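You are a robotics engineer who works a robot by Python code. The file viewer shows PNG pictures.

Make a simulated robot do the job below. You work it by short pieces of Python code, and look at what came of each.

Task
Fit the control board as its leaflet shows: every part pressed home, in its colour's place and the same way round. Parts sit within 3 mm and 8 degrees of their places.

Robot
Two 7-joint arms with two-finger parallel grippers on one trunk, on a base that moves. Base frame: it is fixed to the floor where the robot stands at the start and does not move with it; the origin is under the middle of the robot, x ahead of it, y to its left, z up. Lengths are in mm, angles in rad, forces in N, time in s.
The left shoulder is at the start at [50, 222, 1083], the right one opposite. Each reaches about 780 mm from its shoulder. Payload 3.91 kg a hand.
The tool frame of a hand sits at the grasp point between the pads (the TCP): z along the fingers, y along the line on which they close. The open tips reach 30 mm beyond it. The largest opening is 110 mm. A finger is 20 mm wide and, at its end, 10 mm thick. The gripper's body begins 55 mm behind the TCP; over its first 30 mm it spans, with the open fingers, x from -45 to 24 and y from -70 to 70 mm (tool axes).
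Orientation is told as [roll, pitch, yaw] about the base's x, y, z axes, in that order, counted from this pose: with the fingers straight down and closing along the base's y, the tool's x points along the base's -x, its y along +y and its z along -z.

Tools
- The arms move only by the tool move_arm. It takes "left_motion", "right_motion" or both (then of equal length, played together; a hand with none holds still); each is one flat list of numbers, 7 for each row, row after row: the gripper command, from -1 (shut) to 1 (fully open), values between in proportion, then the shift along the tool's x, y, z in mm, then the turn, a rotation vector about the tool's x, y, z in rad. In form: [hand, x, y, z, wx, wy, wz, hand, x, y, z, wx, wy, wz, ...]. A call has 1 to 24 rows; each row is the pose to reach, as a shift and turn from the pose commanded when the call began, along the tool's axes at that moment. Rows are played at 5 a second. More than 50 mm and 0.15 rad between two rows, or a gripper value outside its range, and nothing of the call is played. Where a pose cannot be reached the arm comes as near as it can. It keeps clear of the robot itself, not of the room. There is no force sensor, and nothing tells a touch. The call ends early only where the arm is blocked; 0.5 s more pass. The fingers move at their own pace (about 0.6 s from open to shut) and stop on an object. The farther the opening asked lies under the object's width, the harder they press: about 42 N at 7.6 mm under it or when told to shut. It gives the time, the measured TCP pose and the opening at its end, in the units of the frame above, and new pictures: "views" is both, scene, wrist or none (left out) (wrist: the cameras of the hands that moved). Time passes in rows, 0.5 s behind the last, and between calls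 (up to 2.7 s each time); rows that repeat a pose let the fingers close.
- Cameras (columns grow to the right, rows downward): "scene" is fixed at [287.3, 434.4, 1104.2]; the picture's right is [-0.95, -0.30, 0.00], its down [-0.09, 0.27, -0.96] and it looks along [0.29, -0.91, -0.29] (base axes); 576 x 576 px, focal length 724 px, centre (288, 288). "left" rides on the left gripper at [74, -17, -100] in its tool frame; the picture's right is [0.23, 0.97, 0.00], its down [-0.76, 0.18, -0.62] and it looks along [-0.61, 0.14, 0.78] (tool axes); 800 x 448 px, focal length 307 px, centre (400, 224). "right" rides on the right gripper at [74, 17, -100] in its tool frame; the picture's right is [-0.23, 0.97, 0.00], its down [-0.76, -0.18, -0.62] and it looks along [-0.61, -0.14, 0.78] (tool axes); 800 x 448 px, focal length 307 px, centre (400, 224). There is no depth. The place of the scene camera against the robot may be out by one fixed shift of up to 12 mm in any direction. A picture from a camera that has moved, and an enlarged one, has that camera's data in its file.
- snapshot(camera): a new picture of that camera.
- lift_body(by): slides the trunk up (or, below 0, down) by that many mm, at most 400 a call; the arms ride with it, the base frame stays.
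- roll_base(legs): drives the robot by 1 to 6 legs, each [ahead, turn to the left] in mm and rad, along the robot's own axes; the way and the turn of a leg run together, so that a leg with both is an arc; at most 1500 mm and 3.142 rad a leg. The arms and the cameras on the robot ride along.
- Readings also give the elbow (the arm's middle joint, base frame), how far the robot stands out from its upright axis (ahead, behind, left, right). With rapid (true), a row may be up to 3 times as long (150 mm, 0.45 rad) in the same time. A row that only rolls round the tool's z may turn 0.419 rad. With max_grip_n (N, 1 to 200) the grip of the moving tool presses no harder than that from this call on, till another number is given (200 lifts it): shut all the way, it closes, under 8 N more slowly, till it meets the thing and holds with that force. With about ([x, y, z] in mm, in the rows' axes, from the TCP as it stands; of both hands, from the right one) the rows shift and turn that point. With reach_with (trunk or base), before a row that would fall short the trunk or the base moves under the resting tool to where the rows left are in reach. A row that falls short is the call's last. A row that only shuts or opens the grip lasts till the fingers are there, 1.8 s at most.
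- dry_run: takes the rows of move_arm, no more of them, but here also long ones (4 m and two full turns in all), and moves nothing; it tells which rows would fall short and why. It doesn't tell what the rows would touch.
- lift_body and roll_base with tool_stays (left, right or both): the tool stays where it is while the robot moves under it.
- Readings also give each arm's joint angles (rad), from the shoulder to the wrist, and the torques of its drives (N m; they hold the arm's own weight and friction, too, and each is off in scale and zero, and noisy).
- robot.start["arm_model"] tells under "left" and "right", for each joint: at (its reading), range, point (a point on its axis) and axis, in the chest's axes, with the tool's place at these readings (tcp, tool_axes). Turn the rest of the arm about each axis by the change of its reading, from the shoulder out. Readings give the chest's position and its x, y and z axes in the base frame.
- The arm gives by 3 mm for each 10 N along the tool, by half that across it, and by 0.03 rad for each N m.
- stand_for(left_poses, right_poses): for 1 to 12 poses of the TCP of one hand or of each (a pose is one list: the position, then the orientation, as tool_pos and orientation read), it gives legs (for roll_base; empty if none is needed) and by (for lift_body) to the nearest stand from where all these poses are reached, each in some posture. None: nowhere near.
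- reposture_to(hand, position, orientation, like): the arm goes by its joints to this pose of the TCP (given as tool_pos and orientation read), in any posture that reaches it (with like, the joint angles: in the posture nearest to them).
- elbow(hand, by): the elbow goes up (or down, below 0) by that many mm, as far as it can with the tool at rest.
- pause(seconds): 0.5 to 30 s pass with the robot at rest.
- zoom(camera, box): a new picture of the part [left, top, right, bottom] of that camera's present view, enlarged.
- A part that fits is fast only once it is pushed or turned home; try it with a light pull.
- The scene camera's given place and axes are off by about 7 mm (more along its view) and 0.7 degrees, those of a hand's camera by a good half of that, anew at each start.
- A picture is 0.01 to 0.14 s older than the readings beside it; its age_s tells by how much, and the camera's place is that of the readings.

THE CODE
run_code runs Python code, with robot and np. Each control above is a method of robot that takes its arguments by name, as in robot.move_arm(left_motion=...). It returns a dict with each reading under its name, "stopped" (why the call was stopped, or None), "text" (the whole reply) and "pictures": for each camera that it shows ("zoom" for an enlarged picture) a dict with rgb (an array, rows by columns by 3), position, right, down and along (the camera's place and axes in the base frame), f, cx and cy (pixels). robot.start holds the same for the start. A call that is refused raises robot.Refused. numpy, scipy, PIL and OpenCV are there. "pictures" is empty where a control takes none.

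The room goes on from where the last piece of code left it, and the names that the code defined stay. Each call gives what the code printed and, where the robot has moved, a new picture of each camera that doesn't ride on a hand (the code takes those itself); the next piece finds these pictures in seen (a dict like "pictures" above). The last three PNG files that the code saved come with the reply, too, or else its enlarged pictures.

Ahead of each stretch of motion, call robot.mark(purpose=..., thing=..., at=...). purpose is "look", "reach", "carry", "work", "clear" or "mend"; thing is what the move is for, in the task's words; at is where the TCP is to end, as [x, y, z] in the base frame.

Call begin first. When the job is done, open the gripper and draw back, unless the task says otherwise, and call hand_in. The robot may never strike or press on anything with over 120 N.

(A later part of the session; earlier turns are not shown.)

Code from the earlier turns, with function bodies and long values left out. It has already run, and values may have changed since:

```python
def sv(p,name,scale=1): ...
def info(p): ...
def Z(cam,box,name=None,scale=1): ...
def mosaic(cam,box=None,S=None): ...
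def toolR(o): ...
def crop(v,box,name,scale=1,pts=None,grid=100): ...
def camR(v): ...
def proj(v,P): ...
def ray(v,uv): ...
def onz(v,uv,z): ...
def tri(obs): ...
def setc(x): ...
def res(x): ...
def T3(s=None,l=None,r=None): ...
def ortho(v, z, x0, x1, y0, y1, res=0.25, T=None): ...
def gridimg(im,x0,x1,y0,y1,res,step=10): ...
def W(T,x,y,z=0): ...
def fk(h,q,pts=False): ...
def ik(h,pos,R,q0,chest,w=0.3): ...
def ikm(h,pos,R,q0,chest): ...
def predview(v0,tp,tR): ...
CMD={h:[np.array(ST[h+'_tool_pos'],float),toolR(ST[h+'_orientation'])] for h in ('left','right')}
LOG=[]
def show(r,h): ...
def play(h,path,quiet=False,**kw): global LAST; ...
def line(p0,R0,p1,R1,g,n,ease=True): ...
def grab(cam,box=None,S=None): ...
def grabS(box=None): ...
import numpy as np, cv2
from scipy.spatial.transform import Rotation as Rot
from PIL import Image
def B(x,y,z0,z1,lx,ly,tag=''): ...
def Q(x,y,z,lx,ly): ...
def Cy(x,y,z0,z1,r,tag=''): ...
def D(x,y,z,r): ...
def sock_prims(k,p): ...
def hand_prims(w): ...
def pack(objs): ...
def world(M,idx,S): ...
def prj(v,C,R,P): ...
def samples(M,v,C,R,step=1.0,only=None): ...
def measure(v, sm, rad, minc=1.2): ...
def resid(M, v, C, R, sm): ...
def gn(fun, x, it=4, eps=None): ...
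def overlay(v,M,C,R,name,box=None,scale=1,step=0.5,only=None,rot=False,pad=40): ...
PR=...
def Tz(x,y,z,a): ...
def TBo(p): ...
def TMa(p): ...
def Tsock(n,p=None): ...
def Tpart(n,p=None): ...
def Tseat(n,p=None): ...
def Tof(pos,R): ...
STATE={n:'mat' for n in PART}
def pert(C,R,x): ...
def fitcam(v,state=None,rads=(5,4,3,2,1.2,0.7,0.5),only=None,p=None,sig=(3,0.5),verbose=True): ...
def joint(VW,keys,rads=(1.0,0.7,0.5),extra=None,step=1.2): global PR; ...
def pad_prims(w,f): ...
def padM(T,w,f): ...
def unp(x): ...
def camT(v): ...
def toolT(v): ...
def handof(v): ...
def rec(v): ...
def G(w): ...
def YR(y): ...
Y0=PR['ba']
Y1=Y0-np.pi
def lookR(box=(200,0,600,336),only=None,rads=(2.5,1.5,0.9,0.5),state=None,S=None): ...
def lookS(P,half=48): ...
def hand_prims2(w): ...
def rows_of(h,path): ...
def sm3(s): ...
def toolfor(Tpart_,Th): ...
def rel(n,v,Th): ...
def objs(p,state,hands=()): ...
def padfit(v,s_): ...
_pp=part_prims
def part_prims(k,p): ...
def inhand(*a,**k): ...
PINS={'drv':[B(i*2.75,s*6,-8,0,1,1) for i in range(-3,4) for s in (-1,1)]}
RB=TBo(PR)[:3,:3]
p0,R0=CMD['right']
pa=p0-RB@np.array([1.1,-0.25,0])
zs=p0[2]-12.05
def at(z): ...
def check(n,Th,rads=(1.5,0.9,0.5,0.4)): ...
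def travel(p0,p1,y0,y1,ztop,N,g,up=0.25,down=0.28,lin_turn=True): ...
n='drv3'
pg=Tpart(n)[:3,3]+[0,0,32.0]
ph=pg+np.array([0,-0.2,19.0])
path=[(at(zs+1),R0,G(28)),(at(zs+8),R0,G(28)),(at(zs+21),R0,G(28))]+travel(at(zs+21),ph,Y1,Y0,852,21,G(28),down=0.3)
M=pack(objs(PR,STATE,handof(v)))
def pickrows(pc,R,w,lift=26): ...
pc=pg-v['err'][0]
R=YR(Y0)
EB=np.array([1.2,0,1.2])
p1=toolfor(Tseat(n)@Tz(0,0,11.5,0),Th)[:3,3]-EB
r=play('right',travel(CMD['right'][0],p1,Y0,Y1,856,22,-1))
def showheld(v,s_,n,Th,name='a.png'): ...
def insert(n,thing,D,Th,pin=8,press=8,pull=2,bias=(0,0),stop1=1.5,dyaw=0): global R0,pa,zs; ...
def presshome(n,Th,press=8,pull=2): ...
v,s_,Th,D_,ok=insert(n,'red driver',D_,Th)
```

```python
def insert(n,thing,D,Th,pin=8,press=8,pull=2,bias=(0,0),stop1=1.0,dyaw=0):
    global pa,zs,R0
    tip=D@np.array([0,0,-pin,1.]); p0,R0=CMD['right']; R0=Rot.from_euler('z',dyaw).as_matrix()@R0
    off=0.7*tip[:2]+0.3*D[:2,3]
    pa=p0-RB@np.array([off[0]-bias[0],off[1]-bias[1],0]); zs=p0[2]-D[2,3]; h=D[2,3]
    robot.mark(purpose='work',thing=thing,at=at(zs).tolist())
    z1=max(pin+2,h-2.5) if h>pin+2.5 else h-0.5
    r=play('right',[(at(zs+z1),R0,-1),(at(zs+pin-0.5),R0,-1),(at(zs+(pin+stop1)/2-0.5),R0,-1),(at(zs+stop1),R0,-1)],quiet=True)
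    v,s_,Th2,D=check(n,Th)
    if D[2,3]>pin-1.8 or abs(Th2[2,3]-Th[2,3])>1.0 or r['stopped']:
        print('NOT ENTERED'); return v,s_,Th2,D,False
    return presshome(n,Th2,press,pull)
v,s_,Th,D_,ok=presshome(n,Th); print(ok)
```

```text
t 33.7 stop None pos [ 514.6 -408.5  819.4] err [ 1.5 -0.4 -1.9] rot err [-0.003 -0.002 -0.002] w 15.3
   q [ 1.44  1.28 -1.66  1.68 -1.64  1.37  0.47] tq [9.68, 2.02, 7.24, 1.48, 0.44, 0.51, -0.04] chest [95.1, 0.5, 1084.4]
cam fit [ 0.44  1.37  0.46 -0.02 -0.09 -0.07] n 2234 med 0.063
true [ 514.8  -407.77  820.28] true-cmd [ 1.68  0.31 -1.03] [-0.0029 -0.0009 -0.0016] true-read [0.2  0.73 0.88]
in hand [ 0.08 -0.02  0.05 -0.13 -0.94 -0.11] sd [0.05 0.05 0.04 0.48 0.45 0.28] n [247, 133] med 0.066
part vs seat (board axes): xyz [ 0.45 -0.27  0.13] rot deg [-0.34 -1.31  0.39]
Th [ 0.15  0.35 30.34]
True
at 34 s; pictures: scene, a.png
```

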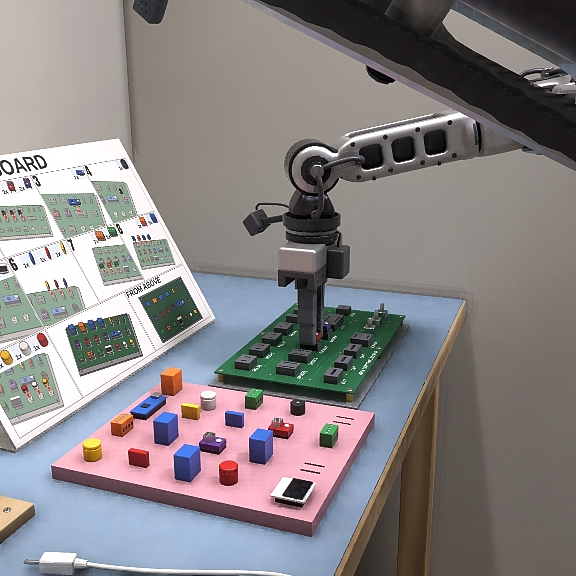

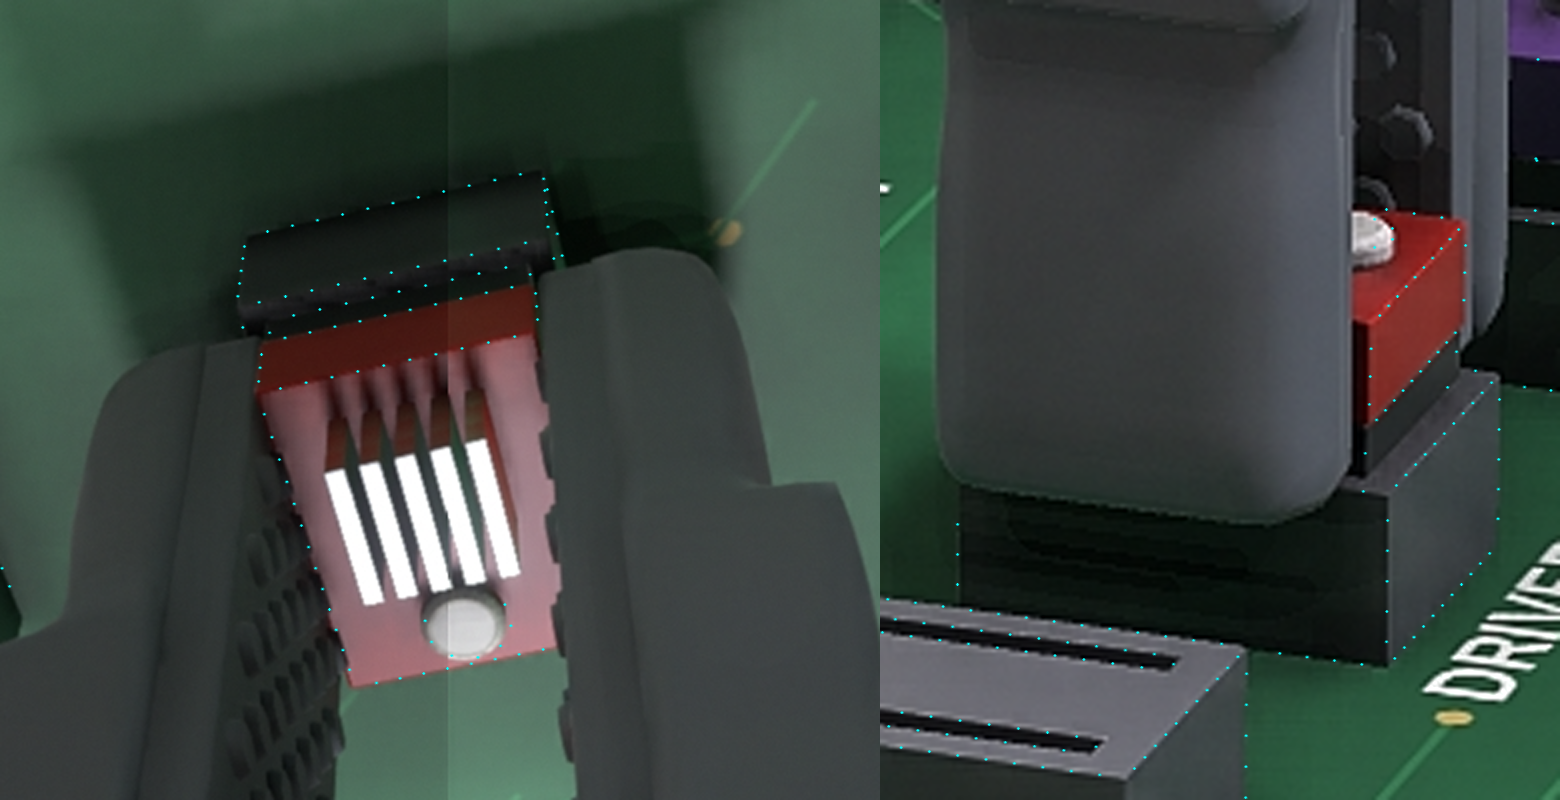

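```python
def body_pts(w,held=None):
    P=[]
    for s in (-1,1):
        for z,t,hx in [(30,10,10),(24,10,10),(18,10,10),(12,10,10),(4,10,10),(3,17,10.5),(-10,17,10.5)]:
            for x in np.linspace(-hx,hx,5):
                for y in (0,t/2,t): P.append((x,s*(w/2+y),z))
    P=np.array(P)
    if held is not None:
        n,Th=held; hx,hy,pl=HDIM[n[:3]]
        Q_=np.array([(x,y,z,1) for x in np.linspace(-hx,hx,5) for y in np.linspace(-hy,hy,5) for z in (0,-pl)])
        P=np.vstack([P,(Q_@Th.T)[:,:3]])
    return P
HDIM={'drv':(10.6,8.1,8),'cpu':(9.4,22,8),'buz':(7.7,7.7,8),'scr':(15,15,8),'fus':(9.2,2.8,8),'trm':(6.3,10.3,8),'rel':(7.6,10.3,8),'knb':(8.3,8.3,0)}
def clearance(path,w,held=None,skip=(),start=None):
    M=pack(objs(PR,{k:s for k,s in STATE.items() if isinstance(s,str)})); Pl=body_pts(w,held); out=[]
    idx=[j for j,k in enumerate(M['K']) if k in('box','cyl') and M['N'][j] not in skip]
    prev=start or (CMD['right'][0],CMD['right'][1])
    for p,R,g in path:
        best=(1e9,'')
        for s in (0.25,0.5,0.75,1):
            P=Pl@R.T+prev[0]+(p-prev[0])*s
            for j in idx:
                if np.linalg.norm(M['T'][j][:2]-P[0,:2])>110: continue
                o=np.abs((P-M['T'][j])@M['R'][j]-M['C'][j])-M['H'][j]
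                if M['K'][j]=='cyl':
                    q=(P-M['T'][j])@M['R'][j]-M['C'][j]; o=np.stack([np.hypot(q[:,0],q[:,1])-M['H'][j][0],o[:,2]],1)
                d=(np.linalg.norm(np.maximum(o,0),axis=1)+np.minimum(o.max(1),0)).min()
                if d<best[0]: best=(d,M['N'][j])
        out.append((round(float(best[0]),1),best[1])); prev=(p,R)
    return out
TOP={'drv':15,'cpu':11.5,'buz':12,'scr':10,'fus':15,'trm':15,'rel':24.7,'knb':16}
GZ={'drv':32.6,'cpu':32.6,'buz':33,'scr':32.6,'fus':34.5,'trm':34,'rel':39,'knb':34}
OPEN={'drv':28,'cpu':52,'buz':28,'scr':41,'fus':16,'trm':31,'rel':30,'knb':28}
NAME={'drv4':'purple driver','drv3':'red driver','drv2':'red driver','drv1':'purple driver','cpu':'CPU','buz':'buzzer','scr':'screen','fus1':'yellow fuse','fus2':'red fuse','fus3':'blue fuse','trm1':'green terminal','trm2':'orange terminal','trm3':'green terminal','rel1':'blue relay','rel2':'orange relay','rel3':'blue relay','rel4':'blue relay','knb1':'red knob','knb2':'white knob','knb3':'yellow knob'}
EM=np.array([0.8,0.5,1.0])
def nrows(p0,p1): return int(max(7,np.ceil(np.linalg.norm((p1-p0)[:2])*1.6/46)))
def plan_next(prev,n,ztop=None,y1=None,y0=None):
    global pg
    y1=Y1 if y1 is None else y1; y0=Y1 if y0 is None else y0
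    p0,R0=CMD['right']; k=prev[:3]; g0=G(OPEN[k]); g1=G(OPEN[n[:3]])
    rise=TOP[k]-(GZ[k]-30)+3
    pg=Tpart(n)[:3,3]+[0,0,GZ[n[:3]]]; ph=Tpart(n)[:3,3]+[0,0,30+TOP[n[:3]]+4]-EM
    a=p0+[0,0,rise]; ztop=ztop or max(a[2]+10,850)
    N=max(nrows(a,ph),int(np.ceil(abs(y1-y0)/0.149)))
    return [(p0,R0,g0),(p0+[0,0,rise*0.35],R0,g0),(a,R0,g0)]+[(p,R,g0 if i<1 else g1) for i,(p,R,g) in enumerate(travel(a,ph,y0,y1,ztop,N,g1))]
def gonext(prev,n,**k):
    STATE[prev]='seat'; path=plan_next(prev,n,**k)
    c=clearance(path[2:],max(OPEN[prev[:3]],OPEN[n[:3]]),start=path[1][:2]); print(c)
    assert min(x[0] for x in c)>2.0
    robot.mark(purpose='clear',thing=NAME[prev],at=path[2][0].tolist())
    robot.mark(purpose='reach',thing=NAME[n],at=path[-1][0].tolist())
    r=play('right',path); v=lookR()
    M=pack(objs(PR,STATE,handof(v))); _=overlay(v,M,v['C'],v['Rc'],'a.png',[200,200,1400,1100],0.8,step=1.5)
    return v
def gonext(prev,n,**k):
    STATE[prev]='seat'; path=plan_next(prev,n,**k)
    c=clearance(path[2:],OPEN[n[:3]],skip=('S.'+prev,'F.'+prev),start=path[1][:2]); print(c)
    assert min(x[0] for x in c)>2.0
    robot.mark(purpose='reach',thing=NAME[n],at=path[-1][0].tolist())
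    r=play('right',path); v=lookR()
    M=pack(objs(PR,STATE,handof(v))); _=overlay(v,M,v['C'],v['Rc'],'a.png',[200,200,1400,1100],0.8,step=1.5)
    return v
v=gonext('drv3','drv2'); n='drv2'
```

```text
[(9.7, 'F.drv4'), (16.1, 'F.drv4'), (27.3, 'S.drv2'), (30.2, 'S.drv2'), (30.2, 'S.drv1'), (32.5, 'S.drv1'), (30.3, 'P.drv2'), (16.0, 'P.drv2'), (9.2, 'P.drv2')]
t 36.6 stop None pos [ 483.9 -188.8  819.9] err [ 0.6  0.7 -2. ] rot err [-0.005 -0.004 -0.005] w 28.5
   q [ 1.49  0.88 -1.72  2.   -1.71  1.4   1.2 ] tq [10.88, 1.12, 6.61, 1.1, -0.06, -0.05, -0.11] chest [95.1, 0.9, 1080.7]
cam fit [ 0.68 -0.38 -0.07 -0.1  -0.23 -0.22] n 1743 med 0.085
true [ 484.15 -188.99  819.73] true-cmd [ 0.89  0.53 -2.15] [-0.0042 -0.0014 -0.0031] true-read [ 0.25 -0.19 -0.17]
at 37 s; pictures: scene, a.png
```

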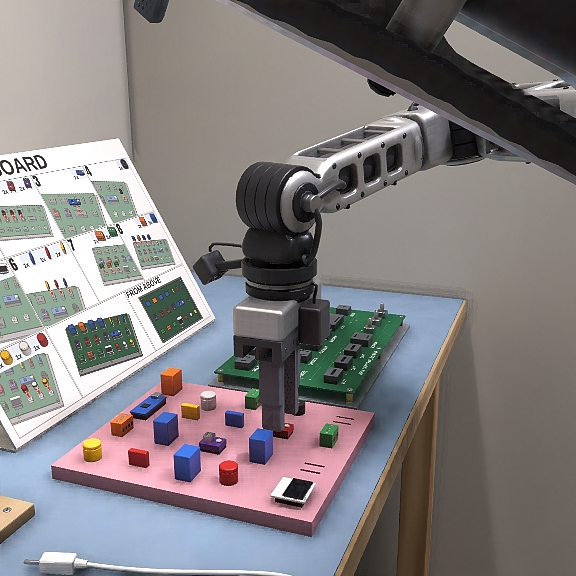

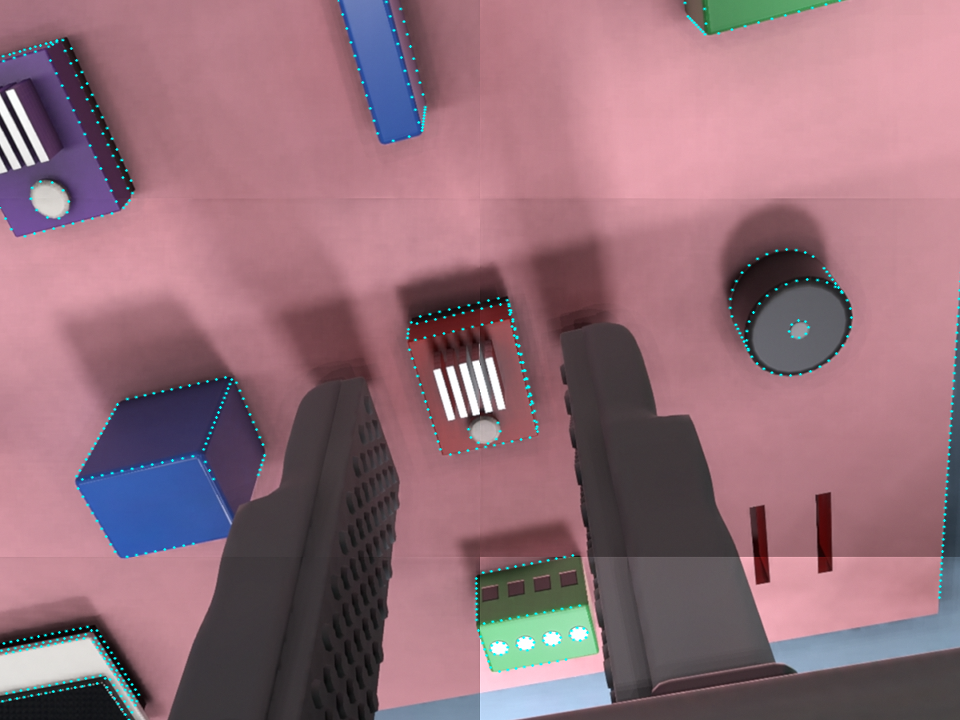

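```python
v=lookR(); print(v['position'],v['age_s'])
for h,cp,cR,r in LOG[1:]:
    print(r['time_s'],(np.array(r['right_tool_pos'])-cp).round(1),r['chest position'],r['trunk travel left (down, up)'])
```

```text
cam fit [ 0.7  -0.37 -0.07 -0.1  -0.24 -0.22] n 1746 med 0.085
true [ 484.15 -188.99  819.73] true-cmd [ 0.89  0.53 -2.15] [-0.0042 -0.0013 -0.0031] true-read [ 0.25 -0.19 -0.17]
[ 556.1 -209.1  919.7] 0.041
8.7 [1.2 0.4 2.1] [94.3, -0.7, 1086.6] [-325.0, 157.0]
10.8 [ 0.2 -1.1  1.7] [94.3, -0.7, 1086.5] [-325.0, 157.0]
15.7 [ 0.3 -0.5  2. ] [93.7, 0.5, 1084.6] [-325.0, 157.0]
17.2 [1.3 0.7 3.1] [93.4, 1.6, 1081.9] [-325.0, 157.0]
17.8 [ 1.2 -1.5  7.7] [93.2, 1.1, 1083.3] [-325.0, 157.0]
18.4 [ 1.3 -1.4 -0.9] [94.6, -0.4, 1083.9] [-325.0, 157.0]
23.9 [ 1.4 -0.1  0.9] [93.4, -0.1, 1082.0] [-325.0, 157.0]
26.3 [ 1.4 -0.7 -0.6] [93.4, -0.1, 1082.0] [-325.0, 157.0]
31.3 [-0.5 -0.1  0.6] [94.3, -0.7, 1084.4] [-325.0, 157.0]
32.3 [2.3 0.5 3.8] [93.5, -0.5, 1085.2] [-325.0, 157.0]
33.7 [ 1.5 -0.4 -1.9] [95.1, 0.5, 1084.4] [-325.0, 157.0]
36.6 [ 0.6  0.7 -2. ] [95.1, 0.9, 1080.7] [-325.0, 157.0]
at 37 s; pictures: 295_zoom.png, 296_zoom.png, 297_zoom.png
```

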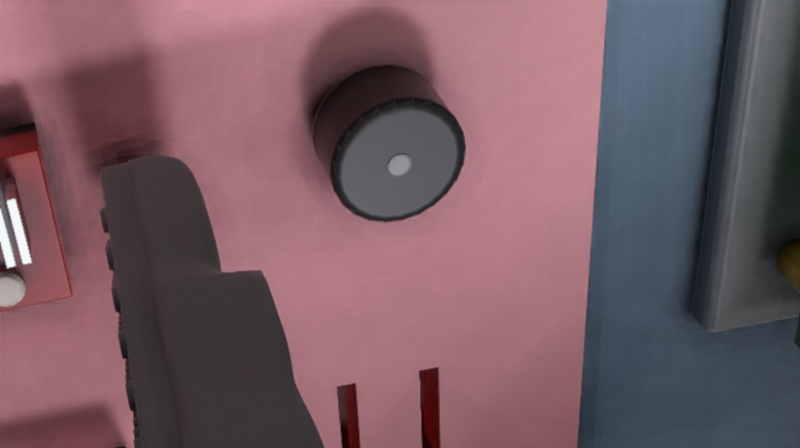

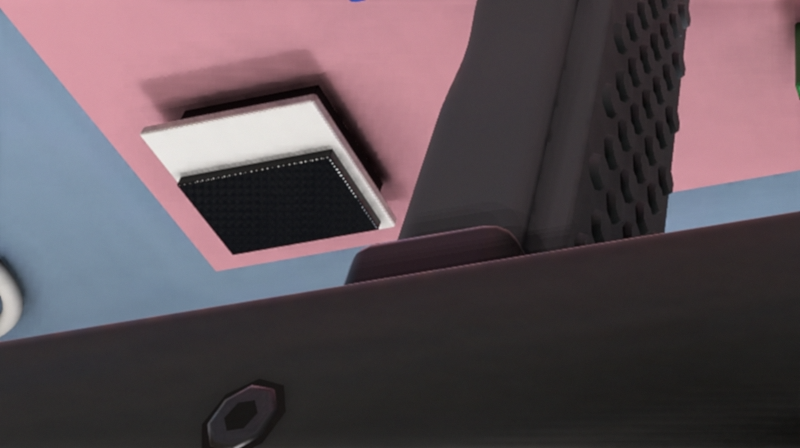

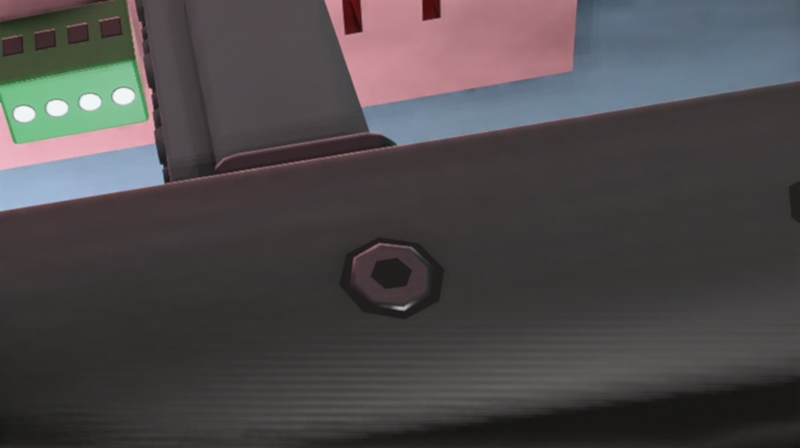

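```python
PINL={'drv':8,'cpu':8,'buz':8,'scr':8,'fus':8,'trm':8,'rel':8,'knb':12.5}
EB=np.array([1.3,0.2,0.5])
def pickcarry(n,v,ez=None,hov=4.5,y1=None,R=None,Tp=None):
    global Th
    k=n[:3]; e=v['err'][0].copy(); Tp=Tpart(n) if Tp is None else Tp
    if ez is not None: e[2]=ez
    R=CMD['right'][1] if R is None else R
    pg=Tp[:3,3]+[0,0,GZ[k]]; pc=pg-e; w=OPEN[k]
    Th=np.linalg.inv(Tof(pg,R))@Tp
    p0=CMD['right'][0]; h=p0[2]-pc[2]
    o=[(pc+[0,0,z],R,G(w)) for z in ([0.55*h,0.15*h,0] if h>8 else [0])]
    o+=[(pc,R,G(w-4)),(pc,R,-1)]
    lift=30 if k!='knb' else 24
    o+=[(pc+[0,0,3],R,-1),(pc+[0,0,11],R,-1),(pc+[0,0,lift-5],R,-1)]
    p1=toolfor(Tseat(n)@Tz(0,0,PINL[k]+hov,0),Th)[:3,3]-EB
    a=o[-1][0]; ztop=max(812+6+GZ[k]+HDIM[k][2],p1[2]+14)
    if any(STATE[m]=='seat' for m in ('rel1','rel2','rel3','rel4')): ztop+=6
    tr=travel(a,p1,Y1,Y1,ztop,nrows(a,p1)+1,-1,up=0.3,down=0.3)
    STATE[n]='hand'
    c=clearance(tr,2*HDIM[k][1],held=(n,Th),start=(a,R)); print(c)
    assert min(x[0] for x in c[:-1])>5 
    robot.mark(purpose='carry',thing=NAME[n],at=p1.tolist())
    r=play('right',o+tr)
    v,s_,Th,D=check(n,Th,rads=(2.5,1.5,0.9,0.5,0.4)); print('tips',(D@np.array([0,0,-HDIM[k][2],1])).round(2))
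    return v,s_,Th,D
v,s_,Th,D_=pickcarry('drv2',v,ez=-1.3)
```

```text
[(25.7, 'P.rel4'), (30.4, 'P.buz'), (31.7, 'P.buz'), (32.8, 'P.buz'), (28.2, 'S.drv1'), (26.4, 'S.drv2'), (13.1, 'S.drv2'), (4.0, 'S.drv2')]
t 40.8 stop None pos [ 515.9 -366.4  834.4] err [ 0.5 -0.2 -0. ] rot err [-0.003 -0.004 -0.005] w 15.7
   q [ 1.5   1.23 -1.69  1.77 -1.63  1.4   0.6 ] tq [9.41, 0.47, 6.81, 0.72, -0.12, -0.01, -0.01] chest [94.1, -0.7, 1083.1]
cam fit [ 0.64  1.11 -0.78  0.04 -0.18 -0.28] n 2568 med 0.062
true [ 515.9  -365.29  833.26] true-cmd [ 0.45  0.89 -1.15] [-0.0036 -0.0021 -0.0025] true-read [ 0.    1.11 -1.14]
in hand [ 0.86 -0.21  0.23  0.47  1.82  0.26] sd [0.02 0.03 0.03 0.37 0.27 0.25] n [307, 412] med 0.107
part vs seat (board axes): xyz [ 0.05  0.32 11.09] rot deg [0.07 0.91 0.15]
Th [ 0.86  0.21 32.37]
tips [-0.08  0.33  3.09  1.  ]
at 41 s; pictures: scene, a.png
```

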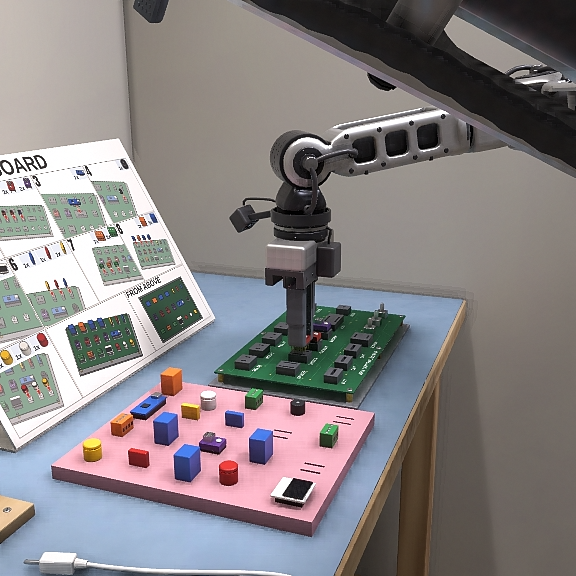

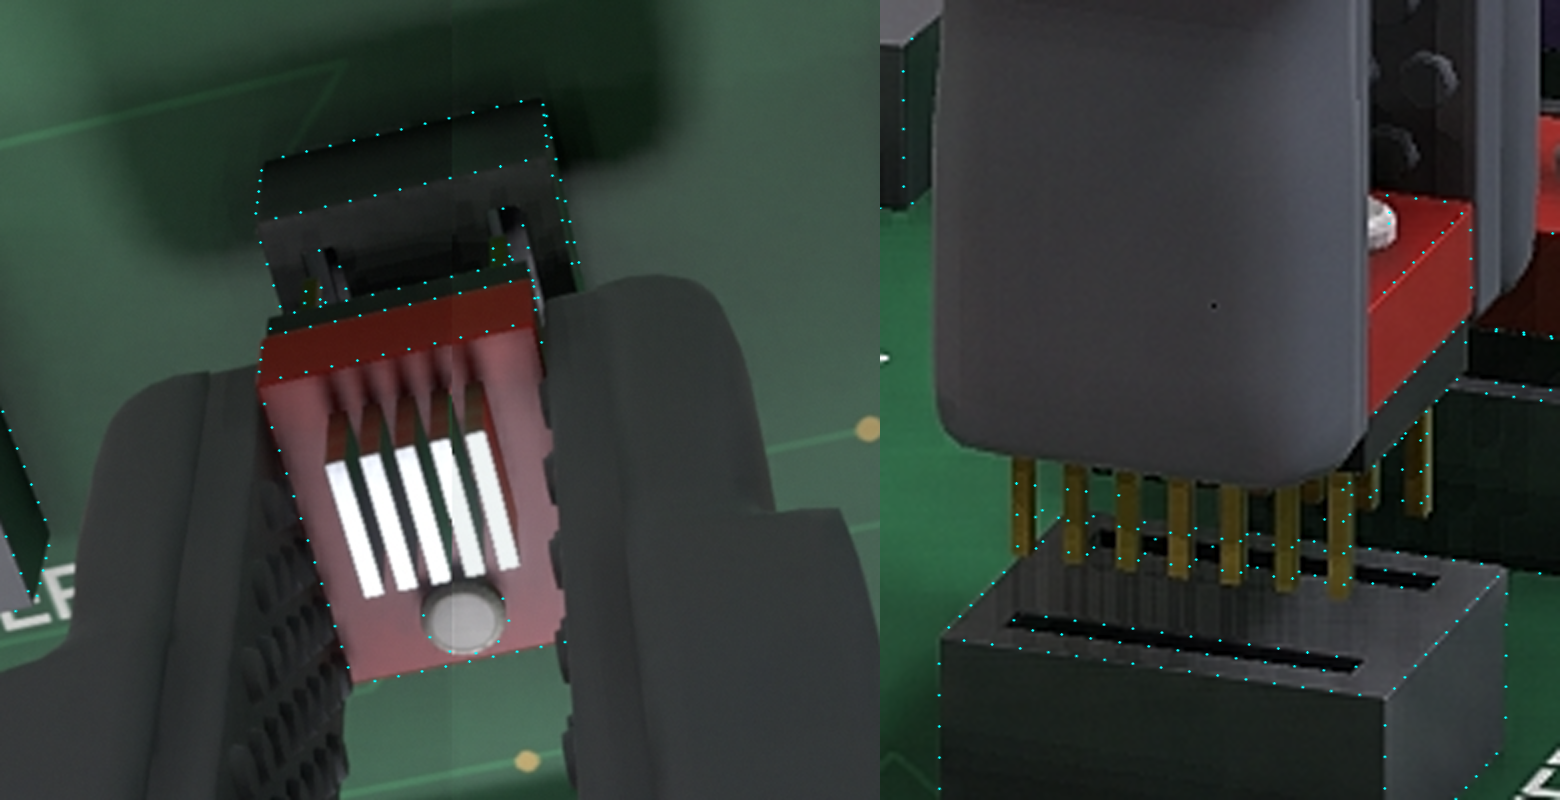

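```python
v,s_,Th,D_,ok=insert(n,NAME[n],D_,Th,press=9); print(ok)
```

```text
cam fit [ 0.48  0.59 -0.12 -0.09  0.03 -0.07] n 2427 med 0.058
true [ 515.63 -365.88  827.86] true-cmd [0.16 0.62 3.54] [-0.0003 -0.0033 -0.0016] true-read [0.23 0.72 0.96]
in hand [ 0.16 -0.04  0.07 -0.19 -1.68 -0.08] sd [0.02 0.03 0.03 0.37 0.3  0.26] n [299, 297] med 0.076
part vs seat (board axes): xyz [ 0.01 -0.22  5.76] rot deg [ 0.15 -0.11  0.16]
Th [ 1.03  0.25 32.3 ]
t 43.3 stop None pos [ 515.9 -366.9  822.4] err [ 0.4 -0.4 -2.9] rot err [-0.005  0.004 -0.002] w 15.7
   q [ 1.48  1.22 -1.69  1.76 -1.64  1.38  0.6 ] tq [12.94, 1.53, 9.94, 0.58, -0.07, -0.02, -0.11] chest [94.5, -1.1, 1082.7]
cam fit [-0.16  0.99  0.07 -0.19  0.16 -0.04] n 2233 med 0.06
true [ 516.21 -365.79  822.3 ] true-cmd [ 0.74  0.72 -3.03] [-0.0029  0.0027 -0.0019] true-read [ 0.31  1.11 -0.1 ]
in hand [ 0.08 -0.01  0.   -0.21 -1.46 -0.14] sd [0.05 0.04 0.04 0.46 0.46 0.29] n [258, 140] med 0.045
part vs seat (board axes): xyz [ 0.48 -0.2   0.19] rot deg [-0.13 -0.61  0.06]
Th [ 1.11  0.26 32.29]
True
at 43 s; pictures: scene, a.png
```

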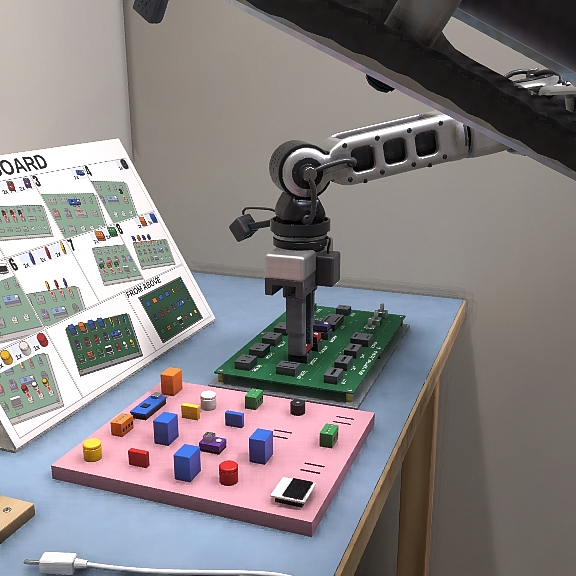

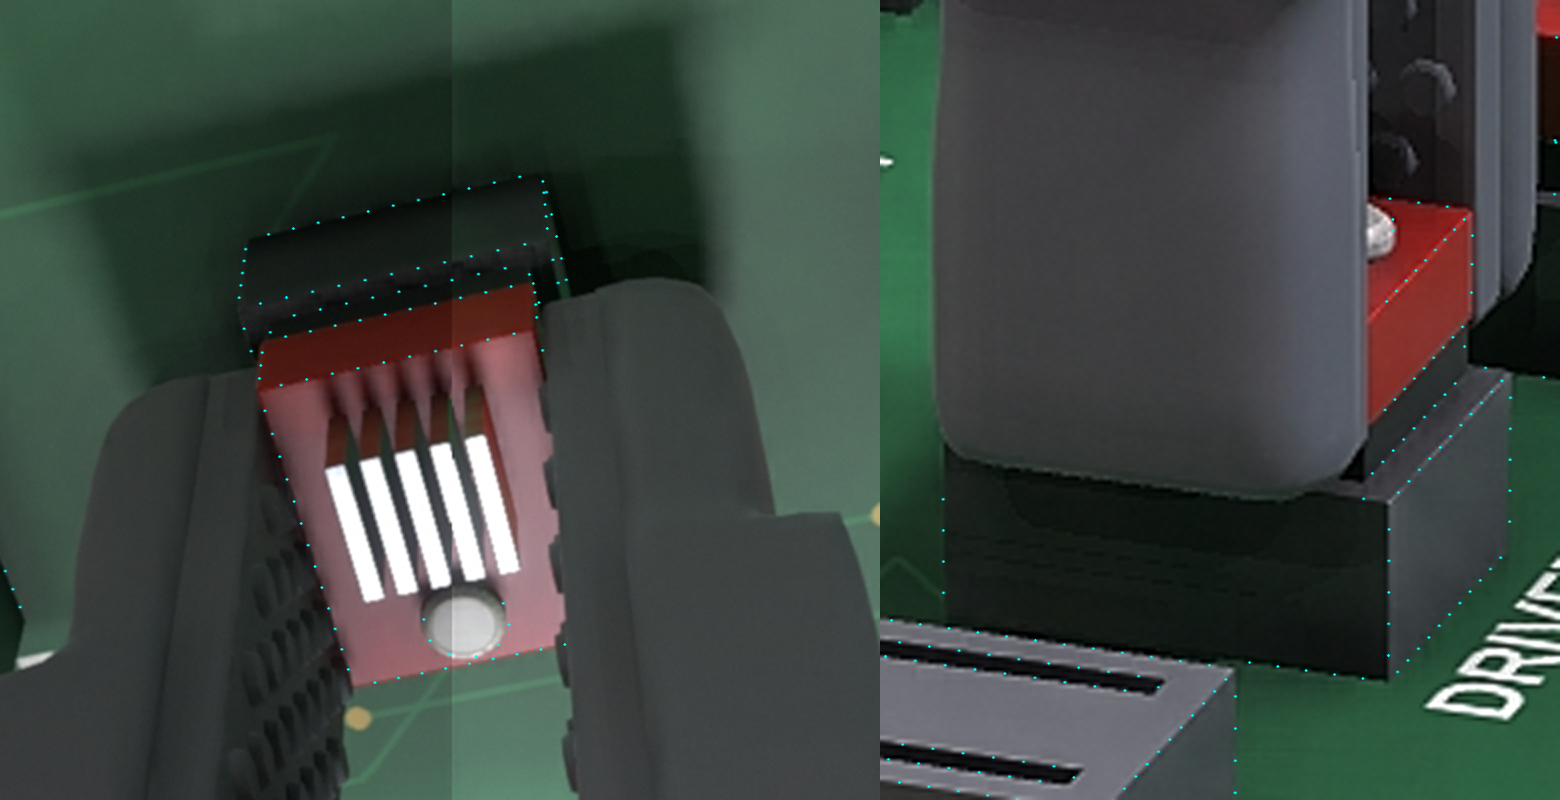

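```python
EM=np.array([0.6,0.6,0.3]); EB=np.array([0.9,0.5,0.0]); EZ=0.7
def plan_next(prev,n,ztop=None,y1=None,y0=None,Tp=None):
    y1=Y1 if y1 is None else y1; y0=Y1 if y0 is None else y0; Tp=Tpart(n) if Tp is None else Tp
    p0,R0=CMD['right']; k=prev[:3]; g0=G(OPEN[k]); g1=G(OPEN[n[:3]])
    rise=max(TOP[k]-(GZ[k]-30)+3,12)
    pe=Tp[:3,3]+[0,0,GZ[n[:3]]]-EM; ph=pe.copy(); h=max(TOP[n[:3]]-(GZ[n[:3]]-30)+5,16); ph[2]+=h
    a=p0+[0,0,rise]; ztop=ztop or max(a[2]+10,850)
    N=max(nrows(a,ph),int(np.ceil(abs(y1-y0)/0.149))); R1=YR(y1)
    return [(p0,R0,g0),(p0+[0,0,rise*0.35],R0,g0),(a,R0,g0)]+[(p,R,g0 if i<1 else g1) for i,(p,R,g) in enumerate(travel(a,ph,y0,y1,ztop,N,g1,down=0.32))]+[(pe+[0,0,z],R1,g1) for z in (0.45*h,0.12*h,0)]
def insert(n,thing,D,Th,pin=8,press=8,pull=2,bias=(0,0),stop1=1.0,dyaw=0,ez=None):
    global pa,zs,R0
    tip=D@np.array([0,0,-pin,1.]); p0,R0=CMD['right']; R0=Rot.from_euler('z',dyaw).as_matrix()@R0
    off=0.7*tip[:2]+0.3*D[:2,3]
    pa=p0-RB@np.array([off[0]-bias[0],off[1]-bias[1],0]); h=D[2,3]
    zs=p0[2]-h+(v['err'][0][2]-EZ); hc=p0[2]-zs
    robot.mark(purpose='work',thing=thing,at=at(zs).tolist())
    z1=max(pin+2,hc-2.5) if hc>pin+2.5 else hc-0.5
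    r=play('right',[(at(zs+z1),R0,-1),(at(zs+pin-0.5),R0,-1),(at(zs+(pin+stop1)/2-0.5),R0,-1),(at(zs+stop1),R0,-1)],quiet=True)
    v2,s_,Th2,D=check(n,Th)
    if D[2,3]>pin-1.6 or abs(Th2[2,3]-Th[2,3])>1.0 or r['stopped']:
        print('NOT ENTERED'); return v2,s_,Th2,D,False
    return presshome(n,Th2,press,pull)
v=gonext('drv2','drv1'); n='drv1'
print('tool vs part',(np.linalg.inv(Tpart(n))@toolT(v))[:3,3].round(2))
```

```text
[(10.3, 'F.drv3'), (17.2, 'F.drv3'), (28.7, 'S.drv1'), (30.9, 'S.drv1'), (32.1, 'P.trm1'), (32.1, 'P.trm1'), (28.6, 'P.drv1'), (15.0, 'P.drv1'), (9.8, 'P.drv1'), (5.3, 'P.drv1'), (5.2, 'P.drv1'), (5.2, 'P.drv1')]
t 46.6 stop None pos [ 536.3 -142.6  806.6] err [ 0.2 -0.3  0.4] rot err [ 0.002 -0.    -0.003] w 28.3
   q [ 1.47  0.64 -1.72  1.73 -1.68  1.38  1.16] tq [12.53, 0.39, 6.76, 0.74, -0.12, -0.04, -0.02] chest [93.2, -0.4, 1080.6]
cam fit [ 0.05  1.45 -0.5   0.08  0.02 -0.05] n 1194 med 0.086
true [ 536.15 -141.19  806.14] true-cmd [ 0.1   1.11 -0.04] [ 0.0012 -0.0003 -0.0028] true-read [-0.15  1.41 -0.46]
tool vs part [-0.52  0.49 32.26]
at 47 s; pictures: scene, a.png
```

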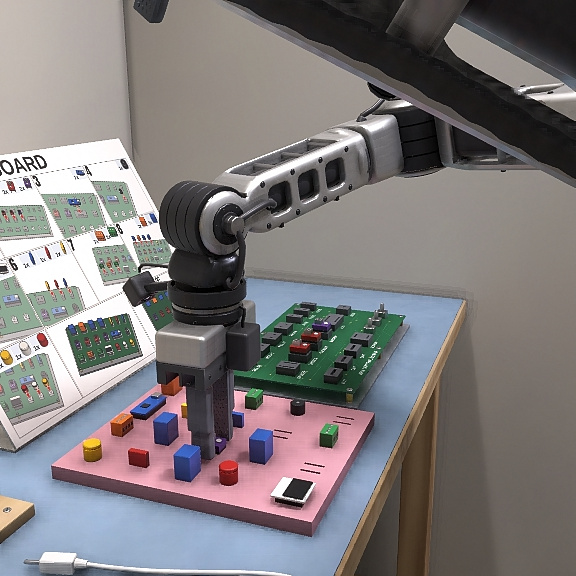

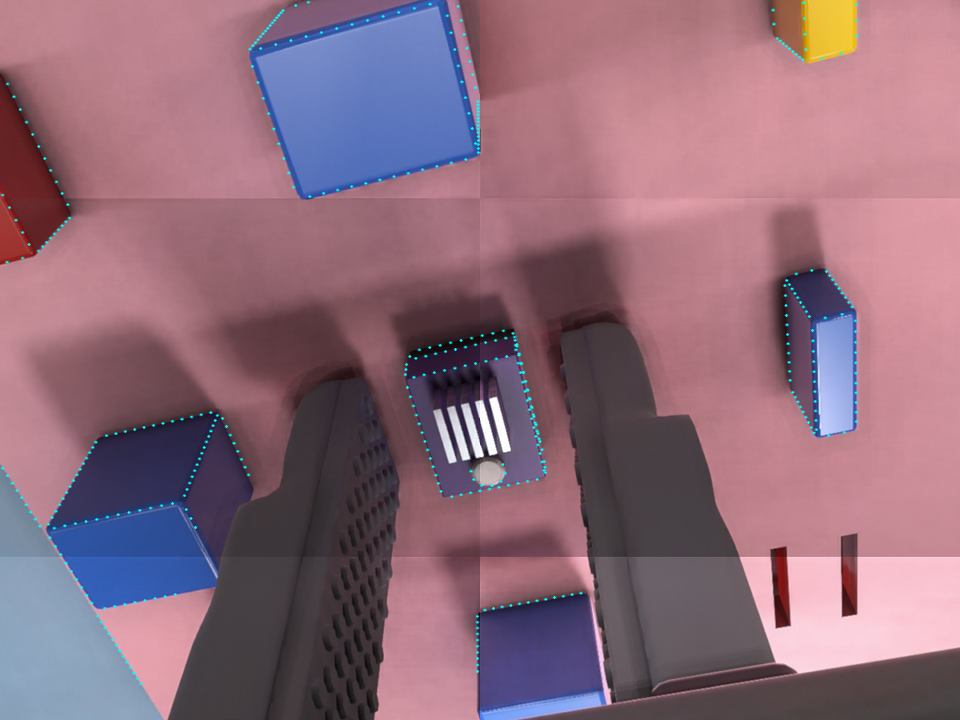

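```python
def pickcarry(n,v,hov=4.5,Tp=None,tol=(1.0,0.7,1.0),grip=-1,**kw):
    global Th
    k=n[:3]; Tp=Tpart(n) if Tp is None else Tp; p0,R=CMD['right']; w=OPEN[k]
    Tt=toolT(v); d=Tp[:3,3]+[0,0,GZ[k]]-Tt[:3,3]; o=[]; pc=p0.copy()
    if np.any(np.abs(d)>np.array(tol)):
        pc=p0+d; o+=[(pc,R,G(w-4))]; Tt=Tof(Tt[:3,3]+d,Tt[:3,:3]); print('corrected',d.round(2))
    Th=np.linalg.inv(Tof(Tt[:3,3],R))@Tp; Th[1,3]=0.25
    o+=[(pc,R,grip)]
    lift=25 if k!='knb' else 20
    o+=[(pc+[0,0,3],R,grip),(pc+[0,0,11],R,grip),(pc+[0,0,lift],R,grip)]
    p1=toolfor(Tseat(n)@Tz(0,0,PINL[k]+hov,0),Th)[:3,3]-EB
    a=o[-1][0]; ztop=max(818+GZ[k]+HDIM[k][2],p1[2]+14)
    if any(isinstance(STATE[m],str) and STATE[m]=='seat' for m in ('rel1','rel2','rel3','rel4')): ztop+=6
    tr=travel(a,p1+[0,0,2.5],Y1,Y1,ztop,nrows(a,p1)+1,grip,up=0.3,down=0.32)+[(p1,YR(Y1),grip)]
    old=STATE[n]; STATE[n]='hand'
    c=clearance(tr,2*HDIM[k][1],held=(n,Th),start=(a,R)); print(c)
    if min(x[0] for x in c[:-2])<5: STATE[n]=old; raise RuntimeError('tight')
    robot.mark(purpose='carry',thing=NAME[n],at=p1.tolist())
    r=play('right',o+tr,**kw)
    v,s_,Th,D=check(n,Th,rads=(2.0,1.2,0.8,0.5,0.4)); print('tips',(D@np.array([0,0,-HDIM[k][2],1])).round(2))
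    return v,s_,Th,D
v,s_,Th,D_=pickcarry(n,v)
```

```text
[(25.3, 'P.rel1'), (29.0, 'P.fus3'), (29.1, 'P.fus3'), (29.7, 'P.trm1'), (29.7, 'P.trm1'), (25.9, 'S.drv1'), (14.3, 'S.drv1'), (7.0, 'S.drv1'), (4.5, 'S.drv1')]
t 49.8 stop None pos [ 516.2 -325.1  834.8] err [-1.3 -0.8  0.2] rot err [ 0.002 -0.    -0.003] w 15.3
   q [ 1.51  1.15 -1.69  1.82 -1.64  1.41  0.73] tq [9.69, 1.28, 6.77, 0.72, -0.12, -0.05, -0.04] chest [94.3, -0.1, 1082.1]
cam fit [ 0.21  1.16 -0.36  0.3   0.09 -0.19] n 2196 med 0.059
true [ 516.86 -323.5   834.57] true-cmd [-0.69  0.76  0.01] [-0.001  -0.001  -0.0014] true-read [ 0.66  1.6  -0.23]
in hand [ 0.36 -0.02  0.66  0.95  0.75  0.18] sd [0.02 0.03 0.03 0.34 0.27 0.25] n [299, 354] med 0.09
part vs seat (board axes): xyz [-1.2   0.14 13.17] rot deg [0.49 0.37 0.29]
Th [ 0.89  0.26 31.6 ]
tips [-1.25  0.21  5.17  1.  ]
at 50 s; pictures: scene, a.png
```

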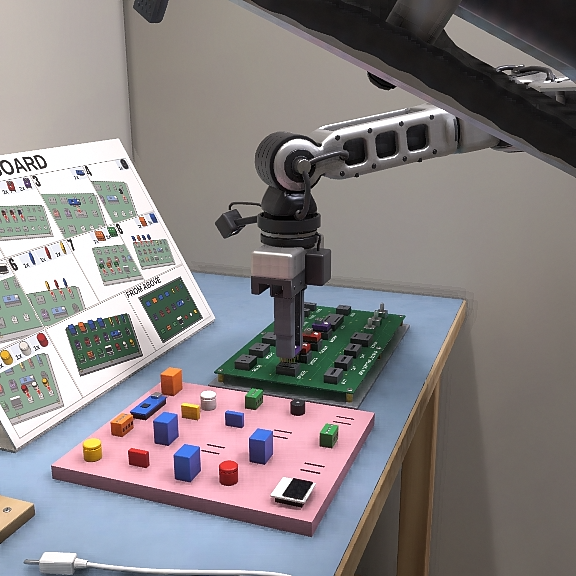

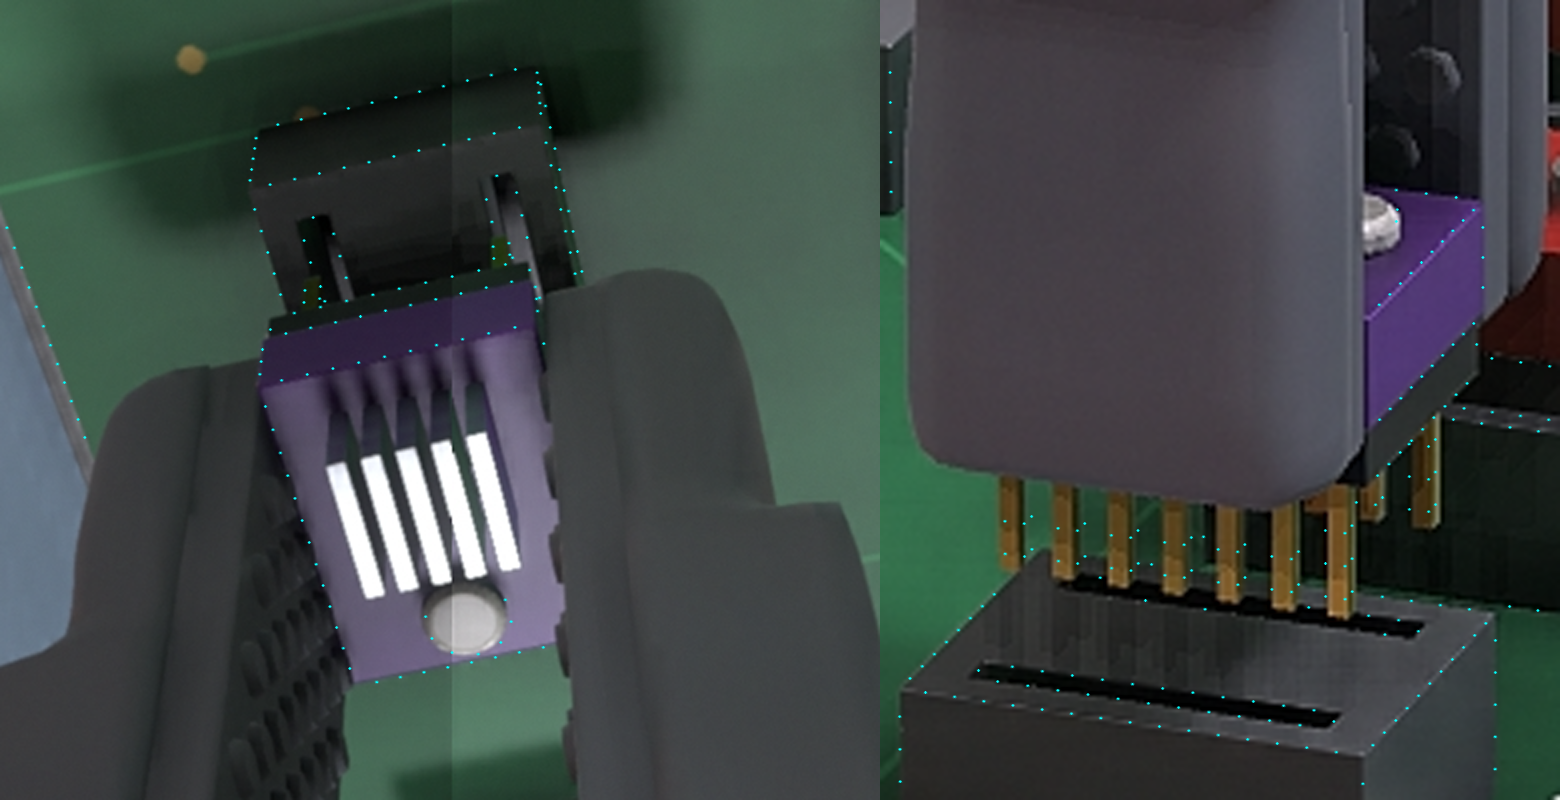

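```python
v,s_,Th,D_,ok=insert(n,NAME[n],D_,Th,press=8); print(ok)
```

```text
cam fit [ 0.06  0.51  0.09 -0.1  -0.04 -0.31] n 2019 med 0.059
true [ 518.45 -323.83  826.55] true-cmd [-0.32  0.69  4.85] [-0.0022 -0.0024 -0.0022] true-read [-0.35  0.67  0.75]
in hand [-0.12  0.02 -0.39 -0.28 -0.75 -0.13] sd [0.03 0.04 0.03 0.4  0.34 0.26] n [278, 232] med 0.084
part vs seat (board axes): xyz [ 0.33 -0.12  4.76] rot deg [ 0.26 -0.14  0.17]
Th [ 0.77  0.24 31.98]
t 52.3 stop None pos [ 518.7 -324.2  821.6] err [-0.1  0.3 -1.1] rot err [-0.001  0.002 -0.004] w 15.3
   q [ 1.48  1.14 -1.69  1.8  -1.65  1.39  0.73] tq [11.62, 1.15, 8.15, 0.64, -0.13, -0.23, -0.06] chest [93.7, -0.4, 1082.7]
cam fit [ 0.83  0.39 -0.2   0.11 -0.12 -0.2 ] n 1992 med 0.06
true [ 518.66 -323.85  821.88] true-cmd [-0.11  0.67 -0.83] [-0.002   0.0033 -0.0023] true-read [-0.04  0.35  0.28]
in hand [ 0.1  -0.03  0.02 -0.42 -1.63 -0.19] sd [0.05 0.04 0.03 0.46 0.48 0.29] n [253, 150] med 0.047
part vs seat (board axes): xyz [ 0.45 -0.17  0.1 ] rot deg [ 0.02 -0.75  0.05]
Th [ 0.86  0.27 31.96]
True
at 52 s; pictures: scene, a.png
```

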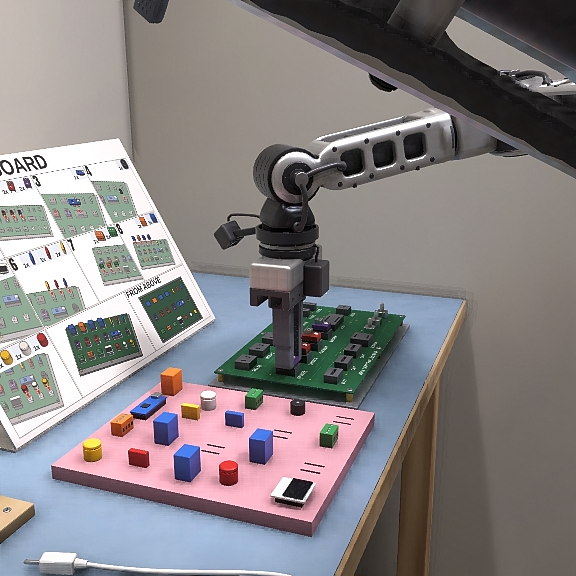

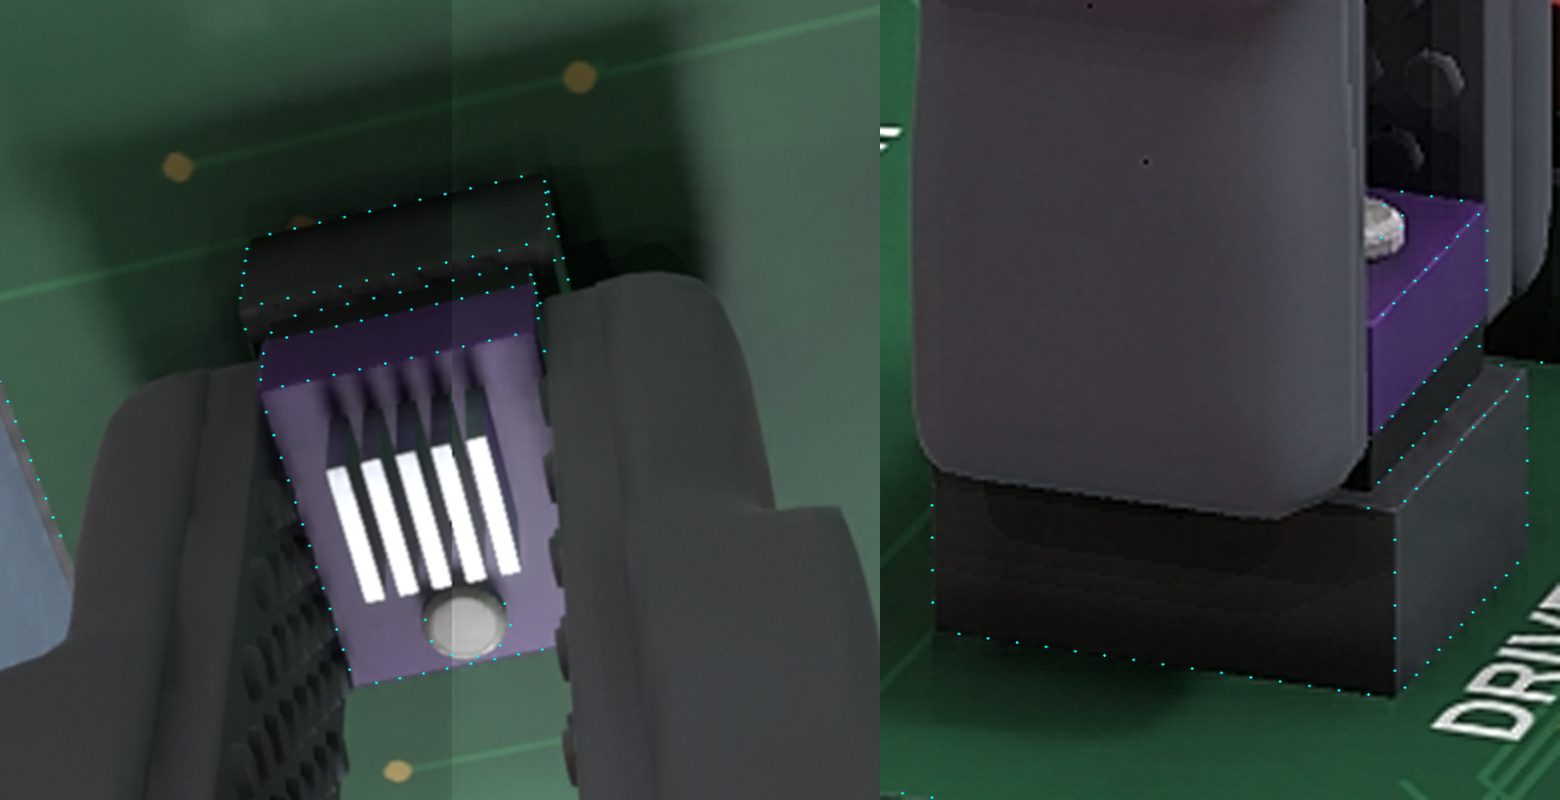

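```python
OPEN['cpu']=51; EM=np.array([0.3,0.9,0.2]); GZ['cpu']=32.2
v=gonext('drv1','cpu'); n='cpu'
print('tool vs part',(np.linalg.inv(Tpart(n))@toolT(v))[:3,3].round(2))
s_=lookS(Tseat('drv2')[:3,3]); M=pack(objs(PR,STATE,handof(v))); _=overlay(s_,M,s_['C'],s_['Rc'],'b.png',[60,100,520,460],2.5,step=1.5)
```

```text
[(1.2, 'F.drv2'), (6.6, 'F.drv2'), (19.9, 'F.drv2'), (30.2, 'S.rel1'), (31.0, 'P.knb2'), (20.6, 'P.rel2'), (5.2, 'P.rel2'), (1.9, 'P.rel2'), (3.1, 'P.cpu'), (2.7, 'P.cpu'), (2.7, 'P.cpu')]
Traceback (most recent call last):
  File "code47", line 3, in <module>
    v=gonext('drv1','cpu'); n='cpu'
  File "code40", line 59, in gonext
    assert min(x[0] for x in c)>2.0
           ^^^^^^^^^^^^^^^^^^^^^^^^
AssertionError
at 52 s; pictures: none, as the robot has not moved
```

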